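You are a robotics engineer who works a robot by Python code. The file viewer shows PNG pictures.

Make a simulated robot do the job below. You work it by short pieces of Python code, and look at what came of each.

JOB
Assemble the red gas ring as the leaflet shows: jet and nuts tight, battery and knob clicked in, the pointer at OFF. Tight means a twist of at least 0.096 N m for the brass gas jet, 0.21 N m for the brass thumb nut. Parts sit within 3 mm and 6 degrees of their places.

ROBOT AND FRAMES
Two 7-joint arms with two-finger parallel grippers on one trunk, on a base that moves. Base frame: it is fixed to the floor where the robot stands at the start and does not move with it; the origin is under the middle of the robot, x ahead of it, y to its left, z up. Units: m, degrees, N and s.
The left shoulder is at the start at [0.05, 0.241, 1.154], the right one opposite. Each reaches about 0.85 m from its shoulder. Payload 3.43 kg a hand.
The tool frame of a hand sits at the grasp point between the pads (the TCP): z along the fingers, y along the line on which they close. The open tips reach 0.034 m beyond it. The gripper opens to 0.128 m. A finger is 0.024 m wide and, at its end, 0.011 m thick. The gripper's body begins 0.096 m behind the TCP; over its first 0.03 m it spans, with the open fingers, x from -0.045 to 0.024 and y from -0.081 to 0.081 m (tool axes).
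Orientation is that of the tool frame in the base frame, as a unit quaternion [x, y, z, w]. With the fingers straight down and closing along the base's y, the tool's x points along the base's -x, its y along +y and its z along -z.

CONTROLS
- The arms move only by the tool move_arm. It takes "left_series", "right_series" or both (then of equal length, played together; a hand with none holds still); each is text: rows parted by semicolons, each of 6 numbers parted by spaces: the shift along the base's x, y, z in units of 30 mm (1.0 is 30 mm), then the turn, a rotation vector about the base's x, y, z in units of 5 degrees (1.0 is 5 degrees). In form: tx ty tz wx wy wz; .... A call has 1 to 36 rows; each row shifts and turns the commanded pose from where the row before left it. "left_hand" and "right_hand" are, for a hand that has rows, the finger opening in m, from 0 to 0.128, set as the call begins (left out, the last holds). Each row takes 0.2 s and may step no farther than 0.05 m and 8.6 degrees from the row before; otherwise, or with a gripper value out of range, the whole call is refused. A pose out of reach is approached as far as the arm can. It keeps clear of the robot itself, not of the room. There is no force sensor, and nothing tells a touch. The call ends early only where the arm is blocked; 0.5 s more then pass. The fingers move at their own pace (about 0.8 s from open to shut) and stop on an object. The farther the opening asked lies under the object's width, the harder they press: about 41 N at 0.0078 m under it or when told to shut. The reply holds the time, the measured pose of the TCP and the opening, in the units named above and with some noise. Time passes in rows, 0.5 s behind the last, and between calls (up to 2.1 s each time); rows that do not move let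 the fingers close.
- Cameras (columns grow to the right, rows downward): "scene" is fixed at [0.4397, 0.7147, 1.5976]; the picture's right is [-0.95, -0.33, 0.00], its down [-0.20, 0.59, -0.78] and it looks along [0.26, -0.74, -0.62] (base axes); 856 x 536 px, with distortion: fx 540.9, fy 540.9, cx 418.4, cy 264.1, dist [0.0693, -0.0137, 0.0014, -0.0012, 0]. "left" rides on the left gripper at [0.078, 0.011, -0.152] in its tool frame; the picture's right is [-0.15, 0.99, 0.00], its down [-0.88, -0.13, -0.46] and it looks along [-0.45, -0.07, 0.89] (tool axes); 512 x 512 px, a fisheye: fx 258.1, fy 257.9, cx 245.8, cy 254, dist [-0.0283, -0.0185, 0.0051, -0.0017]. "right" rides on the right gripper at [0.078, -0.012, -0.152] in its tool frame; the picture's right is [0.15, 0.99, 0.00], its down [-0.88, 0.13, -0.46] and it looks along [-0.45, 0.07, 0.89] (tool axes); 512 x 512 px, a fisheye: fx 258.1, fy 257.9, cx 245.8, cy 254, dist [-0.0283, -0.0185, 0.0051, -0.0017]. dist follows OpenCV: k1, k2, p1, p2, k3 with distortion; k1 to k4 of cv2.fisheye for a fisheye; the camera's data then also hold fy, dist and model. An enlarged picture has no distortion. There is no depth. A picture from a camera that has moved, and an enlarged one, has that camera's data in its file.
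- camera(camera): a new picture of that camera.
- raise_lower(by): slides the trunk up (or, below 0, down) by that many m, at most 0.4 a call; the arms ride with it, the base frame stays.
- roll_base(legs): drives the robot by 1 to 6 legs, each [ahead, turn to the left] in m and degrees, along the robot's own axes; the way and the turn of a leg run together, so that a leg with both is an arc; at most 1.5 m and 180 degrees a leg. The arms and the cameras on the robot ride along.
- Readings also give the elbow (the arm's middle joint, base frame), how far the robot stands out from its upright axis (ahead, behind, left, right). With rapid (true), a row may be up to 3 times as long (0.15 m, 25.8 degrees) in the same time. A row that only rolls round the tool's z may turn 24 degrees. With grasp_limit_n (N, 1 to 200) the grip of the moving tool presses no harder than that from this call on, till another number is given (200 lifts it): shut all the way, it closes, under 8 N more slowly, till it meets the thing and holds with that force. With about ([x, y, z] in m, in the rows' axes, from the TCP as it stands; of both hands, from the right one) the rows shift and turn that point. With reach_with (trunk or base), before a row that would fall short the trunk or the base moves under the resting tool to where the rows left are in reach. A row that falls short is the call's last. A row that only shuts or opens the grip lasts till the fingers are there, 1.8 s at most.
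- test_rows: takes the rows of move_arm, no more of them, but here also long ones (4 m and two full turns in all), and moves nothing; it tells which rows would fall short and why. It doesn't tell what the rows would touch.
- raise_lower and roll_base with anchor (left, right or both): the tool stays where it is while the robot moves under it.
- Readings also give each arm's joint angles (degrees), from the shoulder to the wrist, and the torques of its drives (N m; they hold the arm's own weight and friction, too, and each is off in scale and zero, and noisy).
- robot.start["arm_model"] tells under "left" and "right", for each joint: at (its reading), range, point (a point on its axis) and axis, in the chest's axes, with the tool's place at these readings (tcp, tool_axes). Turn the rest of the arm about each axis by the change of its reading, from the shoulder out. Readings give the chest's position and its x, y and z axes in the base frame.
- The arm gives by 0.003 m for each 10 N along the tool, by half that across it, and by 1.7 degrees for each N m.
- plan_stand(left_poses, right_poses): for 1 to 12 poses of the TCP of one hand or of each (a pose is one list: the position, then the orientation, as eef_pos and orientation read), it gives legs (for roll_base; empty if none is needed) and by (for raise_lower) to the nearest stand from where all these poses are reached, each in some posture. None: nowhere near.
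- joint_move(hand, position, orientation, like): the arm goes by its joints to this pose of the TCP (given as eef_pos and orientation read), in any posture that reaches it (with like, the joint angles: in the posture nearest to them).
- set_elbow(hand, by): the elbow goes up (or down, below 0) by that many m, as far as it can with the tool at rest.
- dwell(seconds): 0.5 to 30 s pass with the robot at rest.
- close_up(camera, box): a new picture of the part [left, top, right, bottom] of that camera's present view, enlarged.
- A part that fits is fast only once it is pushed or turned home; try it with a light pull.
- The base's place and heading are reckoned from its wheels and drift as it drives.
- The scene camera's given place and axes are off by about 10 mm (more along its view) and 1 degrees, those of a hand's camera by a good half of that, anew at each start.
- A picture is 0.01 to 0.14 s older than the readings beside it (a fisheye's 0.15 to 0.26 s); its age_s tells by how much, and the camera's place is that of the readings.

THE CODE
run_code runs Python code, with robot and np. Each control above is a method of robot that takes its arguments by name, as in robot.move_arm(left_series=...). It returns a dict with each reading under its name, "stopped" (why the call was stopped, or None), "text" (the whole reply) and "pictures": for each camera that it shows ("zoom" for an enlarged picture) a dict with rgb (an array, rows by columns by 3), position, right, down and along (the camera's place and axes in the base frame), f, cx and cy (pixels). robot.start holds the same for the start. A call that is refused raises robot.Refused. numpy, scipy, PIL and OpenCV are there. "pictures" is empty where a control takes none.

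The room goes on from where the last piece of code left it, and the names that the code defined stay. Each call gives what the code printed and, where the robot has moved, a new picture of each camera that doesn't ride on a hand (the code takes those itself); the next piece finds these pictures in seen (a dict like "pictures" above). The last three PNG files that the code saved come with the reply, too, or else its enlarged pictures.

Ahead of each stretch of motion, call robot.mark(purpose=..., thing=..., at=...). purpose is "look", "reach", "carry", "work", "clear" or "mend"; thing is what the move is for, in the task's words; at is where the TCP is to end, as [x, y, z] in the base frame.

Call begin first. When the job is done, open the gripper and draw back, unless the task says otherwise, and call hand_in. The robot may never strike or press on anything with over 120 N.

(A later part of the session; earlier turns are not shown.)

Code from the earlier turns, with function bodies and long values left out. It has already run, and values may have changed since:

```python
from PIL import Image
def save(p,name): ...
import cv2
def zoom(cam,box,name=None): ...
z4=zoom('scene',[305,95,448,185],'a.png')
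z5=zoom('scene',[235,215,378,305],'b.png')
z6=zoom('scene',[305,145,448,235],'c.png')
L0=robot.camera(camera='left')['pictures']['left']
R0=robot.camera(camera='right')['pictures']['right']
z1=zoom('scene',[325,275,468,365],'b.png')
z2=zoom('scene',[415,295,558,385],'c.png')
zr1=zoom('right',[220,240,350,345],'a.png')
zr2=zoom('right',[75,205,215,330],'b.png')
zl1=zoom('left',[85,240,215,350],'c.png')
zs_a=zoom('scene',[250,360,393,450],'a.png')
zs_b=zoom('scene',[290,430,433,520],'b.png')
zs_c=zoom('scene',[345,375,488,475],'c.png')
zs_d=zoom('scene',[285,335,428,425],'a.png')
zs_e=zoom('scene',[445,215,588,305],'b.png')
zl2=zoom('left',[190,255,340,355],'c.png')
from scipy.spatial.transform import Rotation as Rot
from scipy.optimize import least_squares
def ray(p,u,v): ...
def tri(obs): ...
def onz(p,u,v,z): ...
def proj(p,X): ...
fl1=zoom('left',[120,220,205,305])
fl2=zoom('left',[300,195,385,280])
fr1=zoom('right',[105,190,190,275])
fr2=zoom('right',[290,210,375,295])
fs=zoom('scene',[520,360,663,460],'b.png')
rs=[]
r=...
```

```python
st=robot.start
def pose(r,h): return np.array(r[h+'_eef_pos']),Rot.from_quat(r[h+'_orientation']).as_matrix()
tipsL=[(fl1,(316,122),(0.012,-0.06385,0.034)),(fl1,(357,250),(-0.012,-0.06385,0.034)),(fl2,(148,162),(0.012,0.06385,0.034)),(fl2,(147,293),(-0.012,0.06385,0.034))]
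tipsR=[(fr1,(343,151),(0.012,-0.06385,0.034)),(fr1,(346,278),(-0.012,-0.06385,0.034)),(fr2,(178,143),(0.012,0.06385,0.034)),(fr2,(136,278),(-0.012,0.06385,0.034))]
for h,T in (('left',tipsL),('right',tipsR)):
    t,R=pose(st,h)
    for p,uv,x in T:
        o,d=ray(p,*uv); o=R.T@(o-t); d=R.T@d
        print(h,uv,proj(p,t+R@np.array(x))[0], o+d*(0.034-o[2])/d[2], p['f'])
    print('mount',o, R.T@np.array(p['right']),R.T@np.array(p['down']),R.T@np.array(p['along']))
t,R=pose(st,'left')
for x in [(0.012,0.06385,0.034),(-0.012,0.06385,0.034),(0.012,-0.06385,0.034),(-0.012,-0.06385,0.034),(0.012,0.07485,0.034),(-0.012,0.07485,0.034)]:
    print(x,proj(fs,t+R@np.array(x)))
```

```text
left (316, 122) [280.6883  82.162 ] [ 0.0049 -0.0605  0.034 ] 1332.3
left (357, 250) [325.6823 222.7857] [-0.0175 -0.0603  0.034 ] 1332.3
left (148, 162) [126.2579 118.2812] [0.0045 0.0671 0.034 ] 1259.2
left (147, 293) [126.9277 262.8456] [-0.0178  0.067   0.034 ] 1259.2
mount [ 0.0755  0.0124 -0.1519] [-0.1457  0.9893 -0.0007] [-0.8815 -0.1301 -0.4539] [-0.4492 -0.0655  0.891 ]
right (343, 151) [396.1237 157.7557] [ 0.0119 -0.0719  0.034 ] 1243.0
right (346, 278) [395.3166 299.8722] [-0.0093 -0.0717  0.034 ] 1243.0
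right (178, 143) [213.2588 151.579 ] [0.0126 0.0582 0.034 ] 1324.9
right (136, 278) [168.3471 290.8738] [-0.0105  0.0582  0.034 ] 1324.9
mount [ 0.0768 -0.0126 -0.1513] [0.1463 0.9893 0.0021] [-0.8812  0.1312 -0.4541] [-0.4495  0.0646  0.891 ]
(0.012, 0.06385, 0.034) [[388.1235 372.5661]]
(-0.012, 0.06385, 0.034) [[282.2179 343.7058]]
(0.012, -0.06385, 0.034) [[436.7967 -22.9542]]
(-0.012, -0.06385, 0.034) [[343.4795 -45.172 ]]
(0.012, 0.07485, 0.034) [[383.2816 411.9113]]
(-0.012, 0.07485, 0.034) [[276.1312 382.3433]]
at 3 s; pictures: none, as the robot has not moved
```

```python
def camR(p): 
    M=np.stack([p['right'],p['down'],p['along']],1).astype(float); U,_,Vt=np.linalg.svd(M); return U@Vt
def camname(p):
    return p.get('cam') or ('scene' if p['position'][2]>1.55 else ('left' if p['position'][1]>0 else 'right'))
def corr(p,dl):
    R=camR(p); R2=R@Rot.from_rotvec(dl[:3]).as_matrix(); q={k:v for k,v in p.items()}
    q['position']=np.array(p['position'])+R@dl[3:]; q['right'],q['down'],q['along']=R2.T; return q
OBS0={
'pc1':[(z2,731,209),(zr1,90,126),(zl1,93,114)],
'ph1':[(z2,390,211),(zr1,132,307)],
'ph2':[(z2,276,346),(zr1,253,347),(zl1,336,262),(fl1,261,487)],
'ph3':[(zs_c,794,60),(zr1,393,273),(zl1,405,174),(fl1,382,335)],
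'pc2':[(zs_c,817,124),(zl1,438,148),(fl1,439,293),(zl2,14,131)],
'phv':[(z2,46,143),(zl1,292,381),(z1,583,262)],
'pin1':[(z2,441,314),(zr1,226,279)],
'pin2':[(z2,233,217),(zr1,163,383)],
'stub':[(zs_e,366,239),(zr2,253,345)],
'stud1':[(zs_e,637,393),(zr2,399,232),(fr1,441,934-512)],
'sock1':[(zs_e,331,297),(zr2,313,353)],
'bc1':[(zs_e,668,477),(zr2,448,194)],
'bc2':[(zs_e,815,180),(zr2,70,103)],
'thermo':[(zs_b,650,238),(zl2,401,269)],
'ign':[(zs_b,492,151),(zl2,379,326)],
'sk1':[(zs_c,610,333),(zl2,186,168)],
'sk2':[(zs_c,362,412),(zl2,278,239)],
'sk3':[(zs_c,211,236),(zl2,226,323)],
'sk4':[(zs_c,358,68),(zl2,102,313)],
'sk5':[(zs_c,593,121),(zl2,73,217),(zr1,437,357)],
}
tl,Rl=pose(st,'left');tr,Rr=pose(st,'right')
FIX0=[(p,uv,tl+Rl@(np.array(x)*[0.93,1,1])) for p,uv,x in tipsL]+[(p,uv,tr+Rr@(np.array(x)*[0.93,1,1])) for p,uv,x in tipsR]
FIX0s=[(fs,(412,467),tl+Rl@np.array([0.011,0.0735,0.033])),(fs,(311,440),tl+Rl@np.array([-0.011,0.0735,0.033]))]
names=list(OBS0); cams=['scene','left','right']
def res(x):
    D={c:x[6*i:6*i+6] for i,c in enumerate(cams)}; out=[]
    for i,n in enumerate(names):
        X=x[18+3*i:21+3*i]
        for p,u,v in OBS0[n]: out+=list((proj(corr(p,D[camname(p)]),X)[0]-[u,v])/1.2)
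    for p,uv,X in FIX0: out+=list((proj(corr(p,D[camname(p)]),X)[0]-uv)/6)
    for p,uv,X in FIX0s: out+=list((proj(corr(p,D[camname(p)]),X)[0]-uv)/8)
    out+=list(D['scene']/np.array([.017]*3+[.01,.01,.02]))
    for c in cams[1:]: out+=list(D[c]/np.array([.01]*3+[.005,.005,.008]))
    return np.array(out)
x0=np.concatenate([np.zeros(18)]+[tri(OBS0[n])[0] for n in names])
s=least_squares(res,x0,x_scale=0.01)
D0={c:s.x[6*i:6*i+6] for i,c in enumerate(cams)}
for c in cams: print(c,np.degrees(D0[c][:3]),D0[c][3:]*1000)
P0={n:s.x[18+3*i:21+3*i] for i,n in enumerate(names)}
for n in names: print(n,P0[n],[np.round(proj(corr(p,D0[camname(p)]),P0[n])[0]-[u,v],1) for p,u,v in OBS0[n]])
print(s.fun[-38:-18])
```

```text
scene [ 0.5252 -0.5616 -0.454 ] [ 1.8773 -1.726   9.6253]
left [-0.1281 -0.728  -0.3375] [-1.4345 -5.4875 -3.9151]
right [0.276  0.4349 0.207 ] [4.7883 2.4338 4.9854]
pc1 [ 0.4806 -0.1266  0.8046] [array([-0.5,  0.3]), array([ 0.4, -0.3]), array([-1.1,  0.1])]
ph1 [ 0.5907 -0.0873  0.8037] [array([-0.1, -0.1]), array([ 0.1, -0.2])]
ph2 [ 0.6102 -0.0143  0.8033] [array([ 0.2, -0.5]), array([-0.4,  0.1]), array([ 0.4, -0. ]), array([ 0.4, -0.3])]
ph3 [0.5482 0.0503 0.8036] [array([-0.8, -0.8]), array([0.5, 0.2]), array([ 0.8, -0.3]), array([-0.5, -1.1])]
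pc2 [0.5337 0.075  0.8043] [array([0.5, 1.1]), array([0.4, 1.9]), array([-1.1, -0.2]), array([0.4, 0.4])]
phv [ 0.7138 -0.0809  0.8019] [array([0.3, 0.1]), array([ 0.6, -0.6]), array([-0.3, -0.5])]
pin1 [ 0.5616 -0.0412  0.8086] [array([0.4, 0.4]), array([-0.5,  0.8])]
pin2 [ 0.6394 -0.0615  0.8084] [array([0.1, 0.2]), array([-0.2,  0.4])]
stub [ 0.5942 -0.3394  0.8182] [array([-0.1, -0.3]), array([ 0.3, -0.5])]
stud1 [ 0.4756 -0.2384  0.8498] [array([-0.5, -0.6]), array([ 0.1, -0.3]), array([ 0.3, -0.5])]
sock1 [ 0.5994 -0.3019  0.8145] [array([0.1, 0.3]), array([-0.3,  0.4])]
bc1 [ 0.458  -0.2155  0.8328] [array([0.9, 1. ]), array([-1.1,  2. ])]
bc2 [ 0.4298 -0.418   0.8342] [array([-0.3, -0.5]), array([ 0.4, -0.7])]
thermo [0.6214 0.2883 0.8571] [array([-0.1, -0.2]), array([ 0.2, -0.4])]
ign [0.6699 0.2755 0.8506] [array([0., 0.]), array([-0. ,  0.1])]
sk1 [0.5755 0.1718 0.8004] [array([-0., -0.]), array([ 0.1, -0.1])]
sk2 [0.6386 0.2225 0.7984] [array([-0.1, -0.1]), array([ 0.2, -0.3])]
sk3 [0.7067 0.1798 0.799 ] [array([0.2, 0.6]), array([-0.8,  1.2])]
sk4 [0.688  0.0973 0.7956] [array([-0.1, -0.5]), array([ 0.6, -0.9])]
sk5 [0.6049 0.0948 0.7995] [array([0.3, 0.2]), array([0.2, 2.1]), array([ 0. , -1.4])]
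[ 0.5413 -0.2613  0.2529 -0.5381 -0.248   0.0486 -0.1339 -0.0332 -0.0561 -0.4763 -0.2779  1.1619  0.0979 -0.0671  0.2872 -0.3297 -0.099  -0.3645
 -0.019  -0.6088]
at 3 s; pictures: none, as the robot has not moved
```

```python
S0=st['pictures']['scene']
def C0(p): return corr(p,D0[camname(p)])
def vert(p,top,bot,zbot):
    B=onz(C0(p),*bot,zbot); o,d=ray(C0(p),*top)
    s=((B-o)[:2]@d[:2])/(d[:2]@d[:2]); return B,o+s*d
def zbelow(p,X,bot):
    o,d=ray(C0(p),*bot); s=((X-o)[:2]@d[:2])/(d[:2]@d[:2]); return o+s*d
print('base corner2 foot',zbelow(zs_e,P0['bc2'],(798,259)))
Xc=onz(C0(zs_e),41,290,0.833); print('bc3',Xc,zbelow(zs_e,Xc,(39,373)))
print('bc4',onz(C0(zs_e),246,29,0.833))
print('thermo foot',zbelow(zs_b,P0['thermo'],(659,404)), 'holder top',zbelow(zs_b,P0['thermo'],(657,362)))
print('ign foot',zbelow(zs_b,P0['ign'],(508,304)))
zt=0.785
for n,p,uv,z in [('jet',z1,(471,155),zt+.02),('nut1',z1,(373,214),zt+.01),('batt a',z1,(205,431),zt+.006),('batt b',z1,(294,345),zt+.006),('nut2',zs_a,(356,200),zt+.01),('valve',zs_a,(456,107),zt+.02),('knob',zs_a,(520,305),zt+.014),('tube',zs_a,(628,78),zt+.055),('burner',zs_d,(350,155),zt+.012),('cap',zs_d,(563,188),zt+.008),('prong1',zs_a,(153,358),zt+.008),('prong5',zs_b,(325,218),zt+.008),('ring',zs_c,(426,246),zt+.01),('pipe end',z2,(586,428),zt+.004),('plc3',z1,(325,402),.803),('plc4',z1,(661,70),.803),('plh4',z1,(677,116),.803)]:
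    print(n,onz(C0(p),*uv,z))
print('table',[onz(C0(S0),*uv,0.782) for uv in [(219,455),(487,211),(595,245),(430,530)]])
print('table edge L',[onz(C0(L0),*uv,0.782) for uv in [(10,228),(200,245),(345,262)]])
print('cyl',tri([(C0(L0),75,187),(C0(R0),138,150),(C0(S0),582,367)]))
print('bin pedal',tri([(C0(L0),319,203),(C0(R0),355,240)]))
print('wheels',[onz(C0(L0),*uv,0.1) for uv in [(235,60),(150,85),(210,90),(125,115)]])
for z in (0.95,1.0,1.05,1.1):
    print(z,'shelf',[onz(C0(S0),*uv,z) for uv in [(202,293),(264,329),(440,193)]])
```

```text
base corner2 foot [ 0.4292 -0.418   0.7941]
bc3 [ 0.7018 -0.2446  0.833 ] [ 0.7011 -0.2448  0.7918]
bc4 [ 0.6726 -0.4501  0.833 ]
thermo foot [0.6208 0.288  0.7795] holder top [0.6209 0.2881 0.7999]
ign foot [0.6693 0.2752 0.7792]
jet [ 0.7698 -0.1171  0.805 ]
nut1 [ 0.7959 -0.0855  0.795 ]
batt a [0.8101 0.0294 0.791 ]
batt b [ 0.7981 -0.0182  0.791 ]
nut2 [0.8454 0.167  0.795 ]
valve [0.8286 0.131  0.805 ]
knob [0.7788 0.1878 0.799 ]
tube [0.7679 0.129  0.84  ]
burner [0.8209 0.0768 0.797 ]
cap [0.7516 0.0632 0.793 ]
prong1 [0.8743 0.2372 0.793 ]
prong5 [0.722  0.2761 0.793 ]
ring [0.6416 0.1571 0.795 ]
pipe end [ 0.5081 -0.0266  0.789 ]
plc3 [0.7722 0.0138 0.803 ]
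plc4 [ 0.7202 -0.1886  0.803 ]
plh4 [ 0.7063 -0.1654  0.803 ]
table [array([0.931 , 0.3193, 0.782 ]), array([ 0.6954, -0.5731,  0.782 ]), array([ 0.3973, -0.5069,  0.782 ]), array([0.5605, 0.3202, 0.782 ])]
table edge L [array([ 0.3586, -0.4437,  0.782 ]), array([0.4944, 0.0974, 0.782 ]), array([0.5692, 0.3716, 0.782 ])]
cyl (array([ 0.3498, -0.5255,  0.3204]), [0.9, 1.1, 0.3])
bin pedal (array([0.6802, 0.5002, 0.0384]), [2.7, 2.7])
wheels [array([-0.0336,  0.2045,  0.1   ]), array([-0.0079, -0.1765,  0.1   ]), array([0.0906, 0.0812, 0.1   ]), array([ 0.0973, -0.3204,  0.1   ])]
0.95 shelf [array([1.0582, 0.1354, 0.95  ]), array([0.9039, 0.1782, 0.95  ]), array([ 0.7651, -0.3478,  0.95  ])]
1.0 shelf [array([1.0102, 0.1798, 1.    ]), array([0.8679, 0.2192, 1.    ]), array([ 0.7399, -0.2658,  1.    ])]
1.05 shelf [array([0.9621, 0.2241, 1.05  ]), array([0.8318, 0.2602, 1.05  ]), array([ 0.7147, -0.1839,  1.05  ])]
1.1 shelf [array([0.9141, 0.2685, 1.1   ]), array([0.7958, 0.3013, 1.1   ]), array([ 0.6894, -0.1019,  1.1   ])]
at 3 s; pictures: none, as the robot has not moved
```

```python
q1=zoom('left',[60,0,290,150]); q2=zoom('right',[170,0,420,150]); q3=zoom('left',[60,420,160,512]); q4=zoom('right',[370,420,460,512])
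Image.fromarray(np.vstack([np.hstack([q1['rgb'],q2['rgb']]),np.hstack([q3['rgb'],q4['rgb']])])).save('a.png')
q5=zoom('scene',[190,260,333,350],'b.png')
q6=zoom('scene',[540,170,740,400],'c.png')
```

```text
at 3 s; pictures: a.png, b.png, c.png
```

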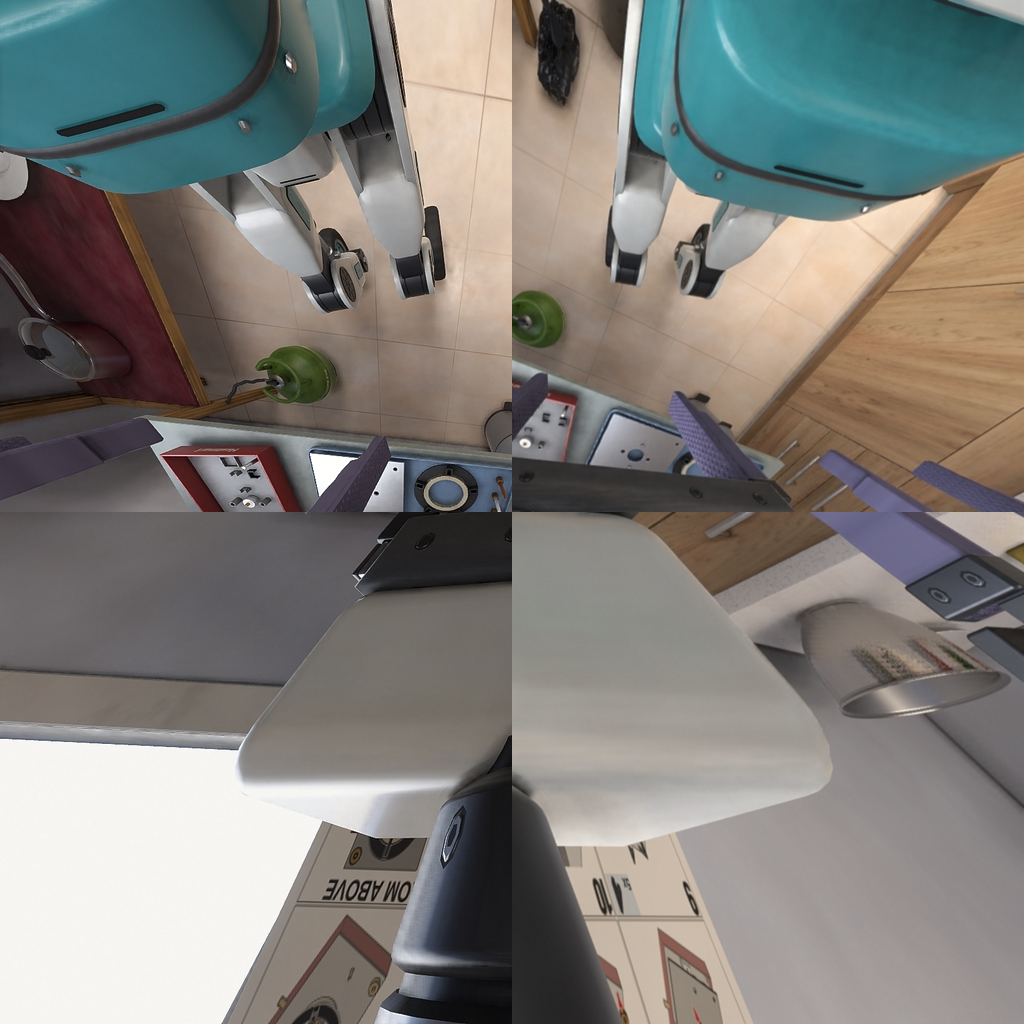

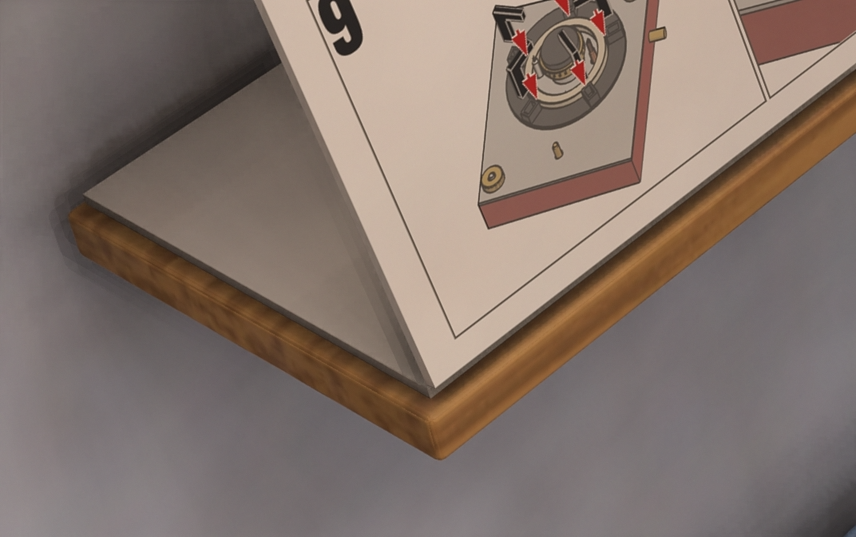

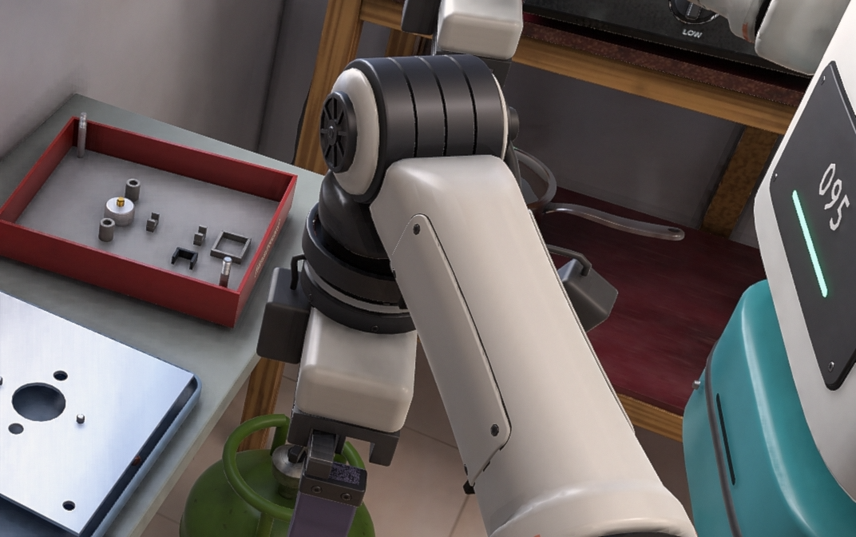

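```python
for p,c in ((q1,'left'),(q3,'left'),(q2,'right'),(q4,'right')): p['cam']=c
n9=tri([(C0(q4),179,387),(C0(z5),78,290)]); n10=tri([(C0(q4),92,392),(C0(z5),423,60)]); nE=tri([(C0(q3),331,378),(C0(z6),677,30)])
print(n9,n10,nE)
nn=tri([(C0(q3),374,987-512),(C0(z4),284,426)]); print(nn)
th=np.radians(-14.7); Ta=np.array([np.cos(th),np.sin(th),0]); Tb=np.array([-np.sin(th),np.cos(th),0])
ab=lambda X: np.array([X@Ta,X@Tb,X[2]])
pts=np.array([n9[0],n10[0],nE[0],nn[0]]); print([ab(x) for x in pts])
c=pts.mean(0); nrm=np.linalg.svd(pts-c)[2][2]; print(nrm)
def onplane(p,u,v,c,n):
    o,d=ray(p,u,v); return o+d*((c-o)@n)/(d@n)
for p,uv in ((q5,(436,386)),(z6,(797,272)),(S0,(157,92)),(S0,(399,11))):
    X=onplane(C0(p),*uv,c,nrm); print('leaflet corner',X,ab(X))
X=onplane(C0(q5),436,386,c,nrm)
for uv in ((437,420),(72,218)): print(ab(onz(C0(q5),*uv,X[2]-0.007)))
Y=onz(C0(q5),437,420,X[2]-0.007); print(zbelow(q5,Y,(441,459)))
print('wall line',[ab(onz(C0(zs_e),*uv,0.778)) for uv in ((0,197),(215,0))],ab(onz(C0(S0),219,455,0.778)),ab(onz(C0(S0),487,211,0.778)))
print('knee R',tri([(C0(q1),330,302),(C0(q2),626-512,280)]))
print('knee L',tri([(C0(q1),418,290),(C0(q2),697-512,291)]))
print('belly screw',tri([(C0(q1),244,126),(C0(q2),866-512,210)]),tri([(C0(q1),74,170),(C0(q2),719-512,175)]))
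print('slot',tri([(C0(q1),160,108),(C0(q2),860-512,185)]))
print('wheel',onz(C0(q1),437,280,0.1),onz(C0(q2),607-512,262,0.1),onz(C0(q1),366,262,0.06))
print('cyl edge',[onz(C0(R0),*uv,0.15) for uv in ((183,148),(152,119),(152,178))])
```

```text
(array([0.8184, 0.2771, 1.1826]), [0.3, 0.3]) (array([0.7927, 0.1772, 1.1844]), [1.4, 1.4]) (array([ 0.7244, -0.0851,  1.1855]), [0.3, 0.3])
(array([ 0.8035, -0.038 ,  1.1955]), [34.1, 34.1])
[array([0.7213, 0.4757, 1.1826]), array([0.7218, 0.3726, 1.1844]), array([0.7223, 0.1015, 1.1855]), array([0.7868, 0.1671, 1.1955])]
[-0.1507  0.0463  0.9875]
leaflet corner [0.7502 0.3527 1.1691] [0.6362 0.5316 1.1691]
leaflet corner [0.6579 0.009  1.1711] [0.634  0.1756 1.1711]
leaflet corner [ 1.1689 -0.0106  1.25  ] [1.1334 0.2863 1.25  ]
leaflet corner [ 0.9855 -0.669   1.2529] [ 1.123  -0.397   1.2529]
[0.6356 0.5335 1.1621]
[0.7395 0.535  1.1621]
[0.7509 0.3554 1.1521]
wall line [array([ 0.8255, -0.1659,  0.778 ]), array([ 0.8262, -0.355 ,  0.778 ])] [0.8223 0.5439 0.778 ] [ 0.8209 -0.3837  0.778 ]
knee R (array([ 0.16  , -0.1301,  0.4604]), [7.0, 7.0])
knee L (array([0.1536, 0.13  , 0.4063]), [0.9, 0.9])
belly screw (array([0.1385, 0.0769, 0.9512]), [1.1, 1.1]) (array([ 0.1379, -0.0779,  0.9513]), [1.1, 1.1])
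slot (array([0.138 , 0.037 , 0.9757]), [0.5, 0.5])
wheel [0.0718 0.1834 0.1   ] [ 0.0625 -0.2176  0.1   ] [-0.041  -0.1059  0.06  ]
cyl edge [array([ 0.349 , -0.3951,  0.15  ]), array([ 0.2295, -0.545 ,  0.15  ]), array([ 0.488 , -0.5217,  0.15  ])]
at 3 s; pictures: none, as the robot has not moved
```

```python
c=pts[:3].mean(0)
for lean in (10,15,20,25):
    nrm=-Ta*np.cos(np.radians(lean))+np.array([0,0,1])*np.sin(np.radians(lean))
    print(lean,[ab(onplane(C0(p),*uv,c,nrm)) for p,uv in ((q5,(436,386)),(z6,(797,272)),(S0,(157,92)),(S0,(399,11)))])
nrm=-Ta*np.cos(np.radians(20))+np.array([0,0,1])*np.sin(np.radians(20))
X=onplane(C0(q5),436,386,c,nrm)
for uv in ((437,420),(72,218)): print(ab(onz(C0(q5),*uv,X[2]-0.007)))
Y=onz(C0(q5),437,420,X[2]-0.007); print(ab(zbelow(q5,Y,(441,459))))
print(ab(onz(C0(z6),811,283,X[2]-0.007)))
# window sill
for a in (0.80,0.82):
  print([ab(onplane(C0(S0),*uv,Ta*a,Ta)) for uv in ((432,152),(590,52),(430,128))])
print('sill tri', [ab(onplane(C0(q3),*uv,Ta*0.82,Ta)) for uv in ((100,160),(100,215),(100,232))])
# gripper shape from the scene picture
t,R=pose(st,'left')
im=q6['rgb'].copy()
for x in [(0,0,-0.236),(0,0,-0.096),(0.024,0.081,-0.096),(-0.024,0.081,-0.096),(-0.045,0.03,-0.126),(0.078,0.011,-0.152),(0.024,0.06,-0.126),(-0.024,0.06,-0.126),(0,0,-0.28)]:
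    u,v=proj(C0(q6),t+R@np.array(x))[0]; cv2.circle(im,(int(u),int(v)),3,(255,0,0),-1); cv2.putText(im,str(x),(int(u)+4,int(v)),0,0.35,(255,255,0))
Image.fromarray(im).save('a.png')
```

```text
10 [array([0.7058, 0.4845, 1.0932]), array([0.7057, 0.0609, 1.093 ]), array([0.759 , 0.5011, 1.3949]), array([0.7589, 0.0984, 1.3943])]
15 [array([0.6993, 0.4889, 1.1003]), array([0.6993, 0.0713, 1.1   ]), array([0.7765, 0.4911, 1.3881]), array([0.7763, 0.0747, 1.3875])]
20 [array([0.6936, 0.4928, 1.1066]), array([0.6935, 0.0805, 1.1063]), array([0.7936, 0.4812, 1.3815]), array([0.7934, 0.0514, 1.3809])]
25 [array([0.6883, 0.4963, 1.1123]), array([0.6882, 0.089 , 1.1121]), array([0.8107, 0.4714, 1.3749]), array([0.8105, 0.0282, 1.3743])]
[0.692  0.4956 1.0996]
[0.8109 0.4973 1.0996]
[0.6926 0.4965 1.0881]
[0.6927 0.0737 1.0996]
[array([ 0.8   , -0.061 ,  1.0946]), array([ 0.8   , -0.9592,  1.0683]), array([ 0.8   , -0.0522,  1.1495])]
[array([ 0.82  , -0.0919,  1.0766]), array([ 0.82  , -1.0226,  1.0493]), array([ 0.82  , -0.0829,  1.1335])]
sill tri [array([ 0.82  , -0.3474,  1.0463]), array([ 0.82  , -0.2782,  1.0916]), array([ 0.82  , -0.2595,  1.1038])]
at 3 s; pictures: a.png
```

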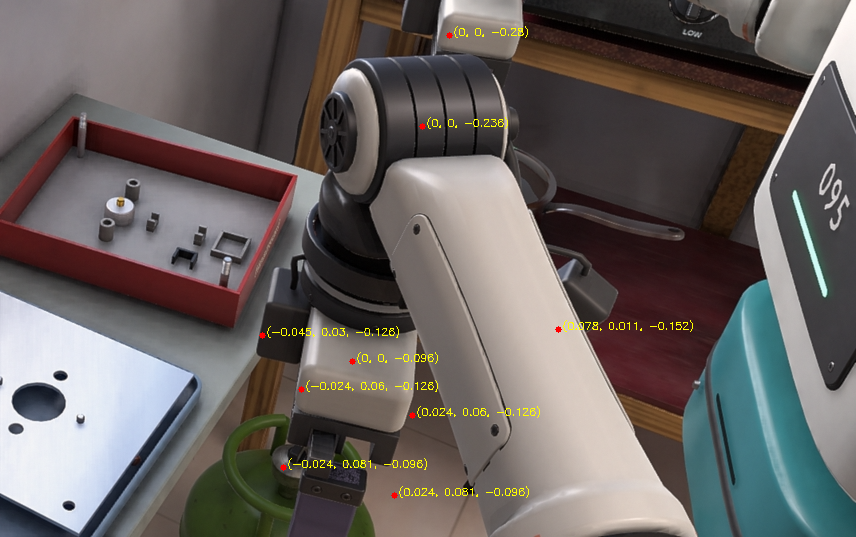

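```python
AM=st['arm_model']
def fk(h,q):
    m=AM[h]; R=np.eye(3); t=np.zeros(3); P=[];A=[]
    for i in range(7):
        p=R@np.array(m['point'][i])+t; ax=R@np.array(m['axis'][i]); ax/=np.linalg.norm(ax); P.append(p);A.append(ax)
        Ri=Rot.from_rotvec(ax*np.radians(q[i]-m['at'][i])).as_matrix()
        R=Ri@R; t=Ri@(t-p)+p
    return R@np.array(m['tcp'])+t, R@np.array(m['tool_axes']).T, np.array(P), np.array(A)
def ik(h,X,R,q0,w=0.02,it=60):
    lo,hi=np.array(AM[h]['range']).T; q=np.array(q0,float)
    for k in range(it):
        t,Rq,P,A=fk(h,q)
        e=np.r_[X-t,0.3*Rot.from_matrix(R@Rq.T).as_rotvec()]
        J=np.vstack([np.cross(A,t-P).T,0.3*A.T])
        Ji=J.T@np.linalg.inv(J@J.T+1e-4*np.eye(6))
        u=(q-(lo+hi)/2)/((hi-lo)/2)
        dq=Ji@e+(np.eye(7)-Ji@J)@(-w*u**5*5)
        dq*=min(1,0.25/max(abs(dq).max(),1e-9))
        q=np.clip(q+np.degrees(dq),lo,hi)
    t,Rq,P,A=fk(h,q)
    return q,np.linalg.norm(X-t)+0.3*np.linalg.norm(Rot.from_matrix(R@Rq.T).as_rotvec()),P
Rdown=np.diag([-1.,1,-1])
def Rz(d): return Rot.from_euler('z',d,degrees=True).as_matrix()
def Ry(d): return Rot.from_euler('y',d,degrees=True).as_matrix()
def Rx(d): return Rot.from_euler('x',d,degrees=True).as_matrix()
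def tool(yaw=0,tilt=0,tdir=0):
    # fingers lean toward heading tdir by tilt; yaw about the vertical first
    return Rz(tdir)@Ry(-tilt)@Rz(-tdir)@Rz(yaw)@Rdown
print(fk('left',AM['left']['at'])[1], tool(0,25)[:,2])
tasks=[('right',(0.52,0.13,0.783),0,0,0),('right',(0.774,0.084,0.79),0,25,0),('right',(0.79,0.121,0.783),0,25,0),('right',(0.661,-0.176,0.82),0,0,0),('right',(0.745,-0.246,0.84),0,0,0),('right',(0.521,-0.108,0.84),0,0,0),('right',(0.593,0.104,0.805),90,0,0),('right',(0.661,-0.176,0.88),-83,0,0),
('left',(0.593,0.104,0.805),90,0,0),('left',(0.785,0.44,0.82),0,25,0),('left',(0.527,0.438,0.82),0,0,0),('left',(0.58,0.316,0.785),0,0,0),('left',(0.661,-0.176,0.85),0,0,0),('left',(0.70,-0.22,0.87),0,0,0),('left',(0.53,-0.19,0.83),0,25,0),('left',(0.54,-0.14,0.80),90,0,0),('left',(0.661,-0.176,0.85),-45,25,-45)]
for a0,b0,hd in ((0.22,-0.02,0),(0.24,-0.06,0),(0.22,-0.03,-10)):
    print('stand',a0,b0,hd)
    for h,tip,yaw,tl_,td in tasks:
        R=tool(yaw,tl_,td); X=np.array(tip)-0.034*R[:,2]
        Xc=Rz(-hd)@(X-[a0,b0,1.152]); q,e,P=ik(h,Xc,Rz(-hd)@R,AM[h]['at'])
        print(h,tip,yaw,tl_,np.round(q).astype(int),round(e,4),'elbow',np.round(Rz(hd)@P[3]+[a0,b0,1.152],2))
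```

```text
[[-1.     -0.0021  0.0001]
 [-0.0021  1.     -0.0011]
 [-0.0001 -0.0011 -1.    ]] [ 0.4226  0.     -0.9063]
stand 0.22 -0.02 0
right (0.52, 0.13, 0.783) 0 0 [  81  -15 -101   86  -98   81  -78] 0.0 elbow [ 0.56 -0.16  1.1 ]
right (0.774, 0.084, 0.79) 0 25 [  83   -9 -103   66 -117   71  -97] 0.0 elbow [ 0.57 -0.19  1.11]
right (0.79, 0.121, 0.783) 0 25 [  80  -18 -102   49 -117   69 -104] 0.0001 elbow [ 0.55 -0.14  1.1 ]
right (0.661, -0.176, 0.82) 0 0 [  85   39  -95  105  -96   83 -114] 0.0 elbow [ 0.52 -0.44  1.13]
right (0.745, -0.246, 0.84) 0 0 [  87   40  -93   85  -92   85 -135] 0.0 elbow [ 0.52 -0.44  1.14]
right (0.521, -0.108, 0.84) 0 0 [  91   31 -100  129  -96   82  -81] 0.0 elbow [ 0.55 -0.4   1.15]
right (0.593, 0.104, 0.805) 90 0 [  87  -10 -101   80  -91   79 -172] 0.0429 elbow [ 0.57 -0.19  1.13]
right (0.661, -0.176, 0.88) -83 0 [ 94  39 -96 106 -88  86 -31] 0.0 elbow [ 0.52 -0.44  1.17]
left (0.593, 0.104, 0.805) 90 0 [  86   37 -101  117  -99   80   -9] 0.0 elbow [0.53 0.39 1.13]
left (0.785, 0.44, 0.82) 0 25 [  77   71  -89   88 -103   55 -159] 0.0001 elbow [0.38 0.51 1.13]
left (0.527, 0.438, 0.82) 0 0 [  66   98  -81  120  -94   76 -157] 0.0 elbow [0.25 0.53 1.16]
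left (0.58, 0.316, 0.785) 0 0 [  72   75  -90  120 -103   78 -133] 0.0 elbow [0.37 0.52 1.12]
left (0.661, -0.176, 0.85) 0 0 [  90  -18  -97   56  -87   84 -106] 0.0001 elbow [0.56 0.11 1.15]
left (0.7, -0.22, 0.87) 0 0 [  89  -23  -92   21  -89   89 -123] 0.1996 elbow [0.55 0.08 1.15]
left (0.53, -0.19, 0.83) 0 25 [  90  -23 -104   95 -113   89  -58] 0.0252 elbow [0.55 0.08 1.15]
left (0.54, -0.14, 0.8) 90 0 [  86   -9 -102   90  -94   79   10] 0.0 elbow [0.57 0.15 1.13]
left (0.661, -0.176, 0.85) -45 25 [  92   -1 -102   94 -110   62 -124] 0.0 elbow [0.58 0.2  1.16]
stand 0.24 -0.06 0
right (0.52, 0.13, 0.783) 0 0 [  79  -22 -100   78  -99   83  -78] 0.0001 elbow [ 0.56 -0.16  1.09]
right (0.774, 0.084, 0.79) 0 25 [  82  -16 -103   61 -118   73  -95] 0.0 elbow [ 0.58 -0.2   1.1 ]
right (0.79, 0.121, 0.783) 0 25 [  77  -23 -100   42 -119   71 -104] 0.0522 elbow [ 0.56 -0.16  1.09]
right (0.661, -0.176, 0.82) 0 0 [  86   33  -97  107  -96   82 -106] 0.0 elbow [ 0.56 -0.46  1.13]
right (0.745, -0.246, 0.84) 0 0 [  88   37  -94   90  -92   84 -127] 0.0 elbow [ 0.55 -0.47  1.14]
right (0.521, -0.108, 0.84) 0 0 [  92   22 -101  128  -94   81  -74] 0.0 elbow [ 0.59 -0.4   1.16]
right (0.593, 0.104, 0.805) 90 0 [  86  -17 -100   74  -91   80 -172] 0.0349 elbow [ 0.58 -0.19  1.13]
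right (0.661, -0.176, 0.88) -83 0 [ 95  34 -97 108 -87  85 -23] 0.0 elbow [ 0.56 -0.46  1.17]
left (0.593, 0.104, 0.805) 90 0 [  84   46  -99  124 -101   81  -11] 0.0 elbow [0.52 0.39 1.13]
left (0.785, 0.44, 0.82) 0 25 [  75   76  -87   87  -99   53 -166] 0.0001 elbow [0.38 0.48 1.13]
left (0.527, 0.438, 0.82) 0 0 [  64  103  -81  117  -92   73 -166] 0.0001 elbow [0.24 0.49 1.18]
left (0.58, 0.316, 0.785) 0 0 [  68   83  -87  121 -102   76 -140] 0.0 elbow [0.34 0.49 1.13]
left (0.661, -0.176, 0.85) 0 0 [ 92  -9 -98  72 -86  82 -99] 0.0 elbow [0.59 0.11 1.16]
left (0.7, -0.22, 0.87) 0 0 [  91  -21  -96   48  -85   86 -111] 0.0001 elbow [0.57 0.05 1.16]
left (0.53, -0.19, 0.83) 0 25 [  95  -22 -106  106 -110   87  -49] 0.0001 elbow [0.57 0.05 1.17]
left (0.54, -0.14, 0.8) 90 0 [  88   -3 -103  102  -95   78   15] 0.0 elbow [0.6  0.15 1.14]
left (0.661, -0.176, 0.85) -45 25 [  93    7 -103  105 -113   63 -120] 0.0 elbow [0.6  0.2  1.16]
stand 0.22 -0.03 -10
right (0.52, 0.13, 0.783) 0 0 [  76  -23  -98   75 -102   85  -88] 0.0451 elbow [ 0.52 -0.19  1.08]
right (0.774, 0.084, 0.79) 0 25 [  78  -23 -100   48 -119   69 -109] 0.0418 elbow [ 0.52 -0.19  1.09]
right (0.79, 0.121, 0.783) 0 25 [  75  -23  -98   32 -120   68 -115] 0.2132 elbow [ 0.51 -0.19  1.08]
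right (0.661, -0.176, 0.82) 0 0 [  87   22  -98   93  -93   81 -119] 0.0 elbow [ 0.5  -0.43  1.14]
right (0.745, -0.246, 0.84) 0 0 [  88   21  -95   71  -90   84 -140] 0.0 elbow [ 0.5  -0.42  1.14]
right (0.521, -0.108, 0.84) 0 0 [  93   18 -101  120  -93   80  -88] 0.0 elbow [ 0.51 -0.4   1.16]
right (0.593, 0.104, 0.805) 90 0 [  85  -23 -100   66  -91   81 -172] 0.0996 elbow [ 0.52 -0.19  1.12]
right (0.661, -0.176, 0.88) -83 0 [ 96  23 -97  94 -85  84 -36] 0.0 elbow [ 0.5  -0.43  1.18]
left (0.593, 0.104, 0.805) 90 0 [  82   53  -98  127 -102   82   -5] 0.0 elbow [0.55 0.4  1.12]
left (0.785, 0.44, 0.82) 0 25 [  69   89  -84   95 -100   51 -160] 0.0001 elbow [0.39 0.5  1.15]
left (0.527, 0.438, 0.82) 0 0 [  61  116  -84  123  -90   66 -163] 0.0001 elbow [0.26 0.5  1.21]
left (0.58, 0.316, 0.785) 0 0 [  62   93  -84  127 -102   72 -135] 0.0 elbow [0.37 0.5  1.15]
left (0.661, -0.176, 0.85) 0 0 [ 92  -1 -99  73 -85  82 -96] 0.0 elbow [0.61 0.12 1.16]
left (0.7, -0.22, 0.87) 0 0 [  92  -13  -96   49  -84   86 -108] 0.0001 elbow [0.59 0.06 1.16]
left (0.53, -0.19, 0.83) 0 25 [  96  -17 -107  103 -108   86  -47] 0.0 elbow [0.58 0.04 1.18]
left (0.54, -0.14, 0.8) 90 0 [  88    3 -103  102  -95   77   19] 0.0 elbow [0.62 0.14 1.14]
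left (0.661, -0.176, 0.85) -45 25 [  92   13 -103  105 -114   65 -116] 0.0 elbow [0.62 0.2  1.16]
at 3 s; pictures: none, as the robot has not moved
```

```python
print('stove table corner',tri([(C0(S0),598,136),(C0(L0),35,207)]))
for z in (0.75,0.8,0.85): print(z,[ab(onz(C0(S0),*uv,z)) for uv in ((598,136),(700,185),(800,215))])
print('pan',[ab(onz(C0(S0),780,90,z)) for z in (0.9,1.0)])
def arc(p,d,t):
    x,y,h=p; n=20; out=[]
    for i in range(n):
        hm=np.radians(h+t/n/2); x+=d/n*np.cos(hm); y+=d/n*np.sin(hm); h+=t/n; out.append((x,y,h))
    return out
goal=0.24*Ta-0.06*Tb
def f(v):
    a=arc((-0.0025,0.0006,0),v[0],v[1]); b=arc(a[-1],v[0],-14.7-v[1]); return [b[-1][0]-goal[0],b[-1][1]-goal[1]]
v=least_squares(f,[0.12,-45]).x; print(goal,v)
a=arc((-0.0025,0.0006,0),v[0],v[1]); b=arc(a[-1],v[0],-14.7-v[1])
cyl=np.array([0.35,-0.526,0])
for x,y,h in (a+b)[3::4]:
    W=lambda p:Rz(h)@np.array(p)+[x,y,0]
    print(round(h),'Lhand',ab(W([0.33,0.205,0]))[:2],'Relbow',ab(W([0.30,-0.48,0]))[:2],'wheel-cyl',np.linalg.norm(W([0.1,-0.23,0])-cyl)-0.13,'knee-cyl',np.linalg.norm(W([0.17,-0.18,0])-cyl)-0.13)
r=robot.test_rows(left_series='-1 0 0 0 0 0; -1 0 0 0 0 0'); print(r)
```

```text
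stove table corner (array([0.3647, 0.5863, 1.531 ]), [77.3, 77.3])
0.75 [array([ 0.7548, -1.0956,  0.75  ]), array([ 0.3732, -0.9218,  0.75  ]), array([ 0.1095, -0.8936,  0.75  ])]
0.8 [array([ 0.7247, -0.9835,  0.8   ]), array([ 0.3657, -0.82  ,  0.8   ]), array([ 0.1177, -0.7935,  0.8   ])]
0.85 [array([ 0.6946, -0.8714,  0.85  ]), array([ 0.3582, -0.7182,  0.85  ]), array([ 0.1258, -0.6933,  0.85  ])]
pan [array([ 0.2846, -1.4435,  0.9   ]), array([ 0.2792, -1.1206,  1.    ])]
[ 0.2169 -0.1189  0.    ] [  0.1282 -49.7539]
-10 Lhand [0.3346 0.2359] Relbow [ 0.3614 -0.4492] wheel-cyl 0.2581579151871201 knee-cyl 0.24052533224635303
-20 Lhand [0.3955 0.1784] Relbow [ 0.3035 -0.5011] wheel-cyl 0.2619658011671119 knee-cyl 0.22492333398941572
-30 Lhand [0.4456 0.1113] Relbow [ 0.2376 -0.5421] wheel-cyl 0.27068728422854826 knee-cyl 0.21615459017757238
-40 Lhand [0.4833 0.0365] Relbow [ 0.1655 -0.5711] wheel-cyl 0.28376068516834935 knee-cyl 0.2150090795524746
-50 Lhand [ 0.5076 -0.0437] Relbow [ 0.0896 -0.5872] wheel-cyl 0.3004179952687676 knee-cyl 0.221595204562886
-43 Lhand [ 0.5291 -0.0096] Relbow [ 0.1806 -0.6001] wheel-cyl 0.2453371149665951 knee-cyl 0.1725377242054154
-36 Lhand [0.5464 0.0269] Relbow [ 0.2726 -0.6017] wheel-cyl 0.1910641680563948 knee-cyl 0.12773171913391557
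-29 Lhand [0.5591 0.0652] Relbow [ 0.364  -0.5921] wheel-cyl 0.1391423104500411 knee-cyl 0.09064511740704528
-22 Lhand [0.567  0.1048] Relbow [ 0.4536 -0.5715] wheel-cyl 0.0922663869083796 knee-cyl 0.0663931214446376
-15 Lhand [0.57  0.145] Relbow [ 0.54 -0.54] wheel-cyl 0.055259142701002184 knee-cyl 0.060354539645796984
{'stopped': None, 'text': 'every row is in reach', 'every row is in reach': '', 'pictures': {}}
at 3 s; pictures: scene
```

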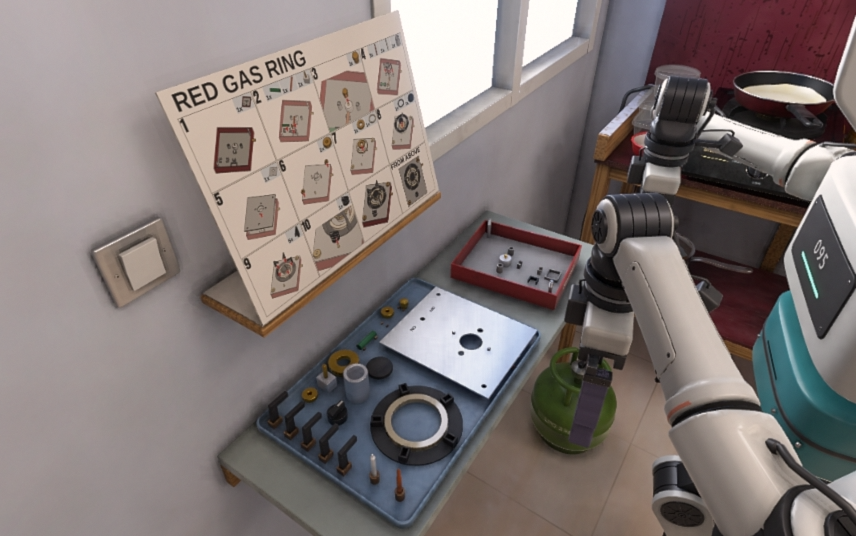

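```python
RW=Rz(14.7)   # base -> table frame (a,b,z)
def toB(X): return RW.T@np.array(X,float)
LAST={'r':robot.start}; LOG=[]
def note_r(r):
    LAST['r']=r; LOG.append({k:v for k,v in r.items() if k not in('pictures','text')}); return r
def tcp(h,r=None):
    t,R=pose(r or LAST['r'],h); return RW@t,RW@R
def mark(purpose,thing,at): robot.mark(purpose=purpose,thing=thing,at=[round(float(x),4) for x in toB(at)])
def rows_text(rows): return '; '.join(' '.join('%.4f'%x for x in r) for r in rows)
robot.mark(purpose='reach',thing='stand at the table with the gas ring parts',at=[0.33,0.205,1.056])
r=note_r(robot.move_arm(left_series='-0.4 0 0 0 0 0; -0.6 0 0 0 0 0; -0.6 0 0 0 0 0; -0.4 0 0 0 0 0'))
print(r['text'])
pl=robot.camera(camera='left')['pictures']['left']; t,R=pose(r,'left'); print(R.T@(pl['position']-t))
mark('reach','stand at the table with the gas ring parts',[0.57,0.145,1.056])
r=note_r(robot.roll_base(legs=[[0.128,-49.75],[0.128,35.05]]))
print(r['text'])
for h in ('left','right'):
    p=robot.camera(camera=h)['pictures'][h]; t,R=pose(r,h); print(h,tcp(h)[0],R.T@(p['position']-t))
```

```text
time: 4.3
left_eef_pos: [0.3296, 0.2045, 1.0551]
left_orientation: [-0.001, 1.0, -0.001, 0.001]
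left_finger_gap: 0.1277
left_joint angles: [106.6, 54.0, -78.9, 125.9, -67.3, 103.5, -104.3]
left_joint torques: [9.25, -1.94, 4.78, -1.65, 0.12, 0.22, -0.07]
left_elbow: [0.2399, 0.4767, 1.2146]
right_eef_pos: [0.3396, -0.1519, 1.0586]
right_orientation: [0.0, 1.0, 0.002, 0.0]
right_finger_gap: 0.1277
right_joint angles: [89.4, 38.3, -60.0, 121.2, -74.0, 115.2, -93.7]
right_joint torques: [11.26, 0.5, 5.15, -0.99, -0.09, -0.02, -0.09]
right_elbow: [0.3034, -0.4212, 1.162]
left joints allow a turn about the tool's z of: [70.0, -300.0]
trunk travel left (down, up): [-0.325, 0.076]
robot x, y, heading: [-0.0025, 0.0006, 0.0]
stands out: [0.385, 0.28, 0.543, 0.489]
chest position: [0.0009, -0.0001, 1.1523]
chest axes: [[1.0, 0.0, 0.0], [0.0, 1.0, 0.0], [0.0, 0.0, 1.0]]
[ 0.0772  0.0111 -0.1527]
time: 8.7
left_eef_pos: [0.589, 0.0044, 1.0561]
left_orientation: [0.117, 0.993, -0.001, -0.001]
left_finger_gap: 0.1277
left_joint angles: [106.4, 54.1, -78.8, 125.8, -67.3, 103.6, -104.4]
left_joint torques: [9.8, -2.43, 4.8, -1.4, -0.02, 0.14, 0.03]
left_elbow: [0.5669, 0.2959, 1.213]
right_eef_pos: [0.5161, -0.3453, 1.058]
right_orientation: [0.117, 0.993, 0.001, 0.0]
right_finger_gap: 0.1277
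right_joint angles: [89.4, 38.4, -60.0, 121.3, -74.0, 115.2, -93.7]
right_joint torques: [10.56, 0.92, 5.35, -1.3, -0.16, -0.09, -0.09]
right_elbow: [0.4191, -0.5965, 1.1611]
trunk travel left (down, up): [-0.325, 0.076]
robot x, y, heading: [0.2235, -0.118, -13.6]
stands out: [0.385, 0.28, 0.543, 0.49]
chest position: [0.2205, -0.1175, 1.1528]
chest axes: [[0.9721, -0.2346, 0.0003], [0.2346, 0.9721, 0.0001], [-0.0003, -0.0001, 1.0]]
left [0.5686 0.1537 1.0561] [ 0.0772  0.012  -0.1519]
right [ 0.5868 -0.203   1.058 ] [ 0.0788 -0.0121 -0.1525]
at 9 s; pictures: scene
```

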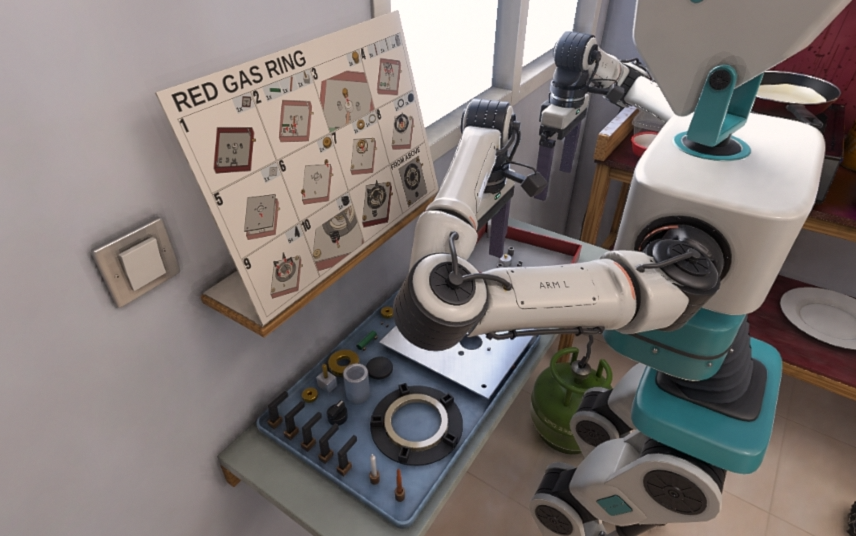

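```python
PICS={}
def toW(p):
    q=dict(p)
    for k in('position','right','down','along'): q[k]=RW@np.array(p[k],float)
    return q
POSEID=[1]
def snap(cam,box=None):
    if box is None: p=robot.camera(camera=cam)['pictures'][cam]
    else: p=robot.close_up(camera=cam,box=[int(round(b)) for b in box])['pictures']['zoom']
    q=toW(p); q['cam']=cam; q['pose']=len(LOG); q['rd']=LOG[-1]; return q
DL=dict(D0)
def CC(p): return corr(p,DL[p['cam']])
def aim(cam,X,size=86):
    full=snap(cam); u,v=proj(CC(full),np.array(X,float))[0]
    W,H=(856,536) if cam=='scene' else (512,512)
    sw,sh=(size*856/536,size) if cam=='scene' else (size,size)
    u=np.clip(u,sw/2,W-sw/2);v=np.clip(v,sh/2,H-sh/2)
    return snap(cam,[u-sw/2,v-sh/2,u+sw/2,v+sh/2])
def sheet(ps,name,cols=2,scale=1):
    ims=[np.asarray(p['rgb'] if isinstance(p,dict) else p) for p in ps]
    h=max(i.shape[0] for i in ims); w=max(i.shape[1] for i in ims); rows=-(-len(ims)//cols)
    o=np.zeros((rows*h,cols*w,3),np.uint8)
    for k,i in enumerate(ims): o[k//cols*h:k//cols*h+i.shape[0],k%cols*w:k%cols*w+i.shape[1]]=i
    if scale!=1: o=cv2.resize(o,None,fx=scale,fy=scale,interpolation=cv2.INTER_CUBIC)
    Image.fromarray(o).save(name)
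L1=snap('left');R1=snap('right')
sheet([L1,R1],'a.png',scale=1.5)
A1=[aim('right',X) for X in ([0.54,-0.15,0.79],[0.68,-0.2,0.8],[0.55,0.08,0.8],[0.72,0.05,0.8])]
B1=[aim('left',X) for X in ([0.53,0.10,0.8],[0.63,0.12,0.8],[0.76,0.10,0.79],[0.77,0.27,0.79],[0.74,0.40,0.79],[0.58,0.42,0.8],[0.58,0.31,0.79],[0.6,-0.17,0.8])]
sheet(A1,'b.png'); sheet(B1[:4],'c.png')
```

```text
at 9 s; pictures: a.png, b.png, c.png
```

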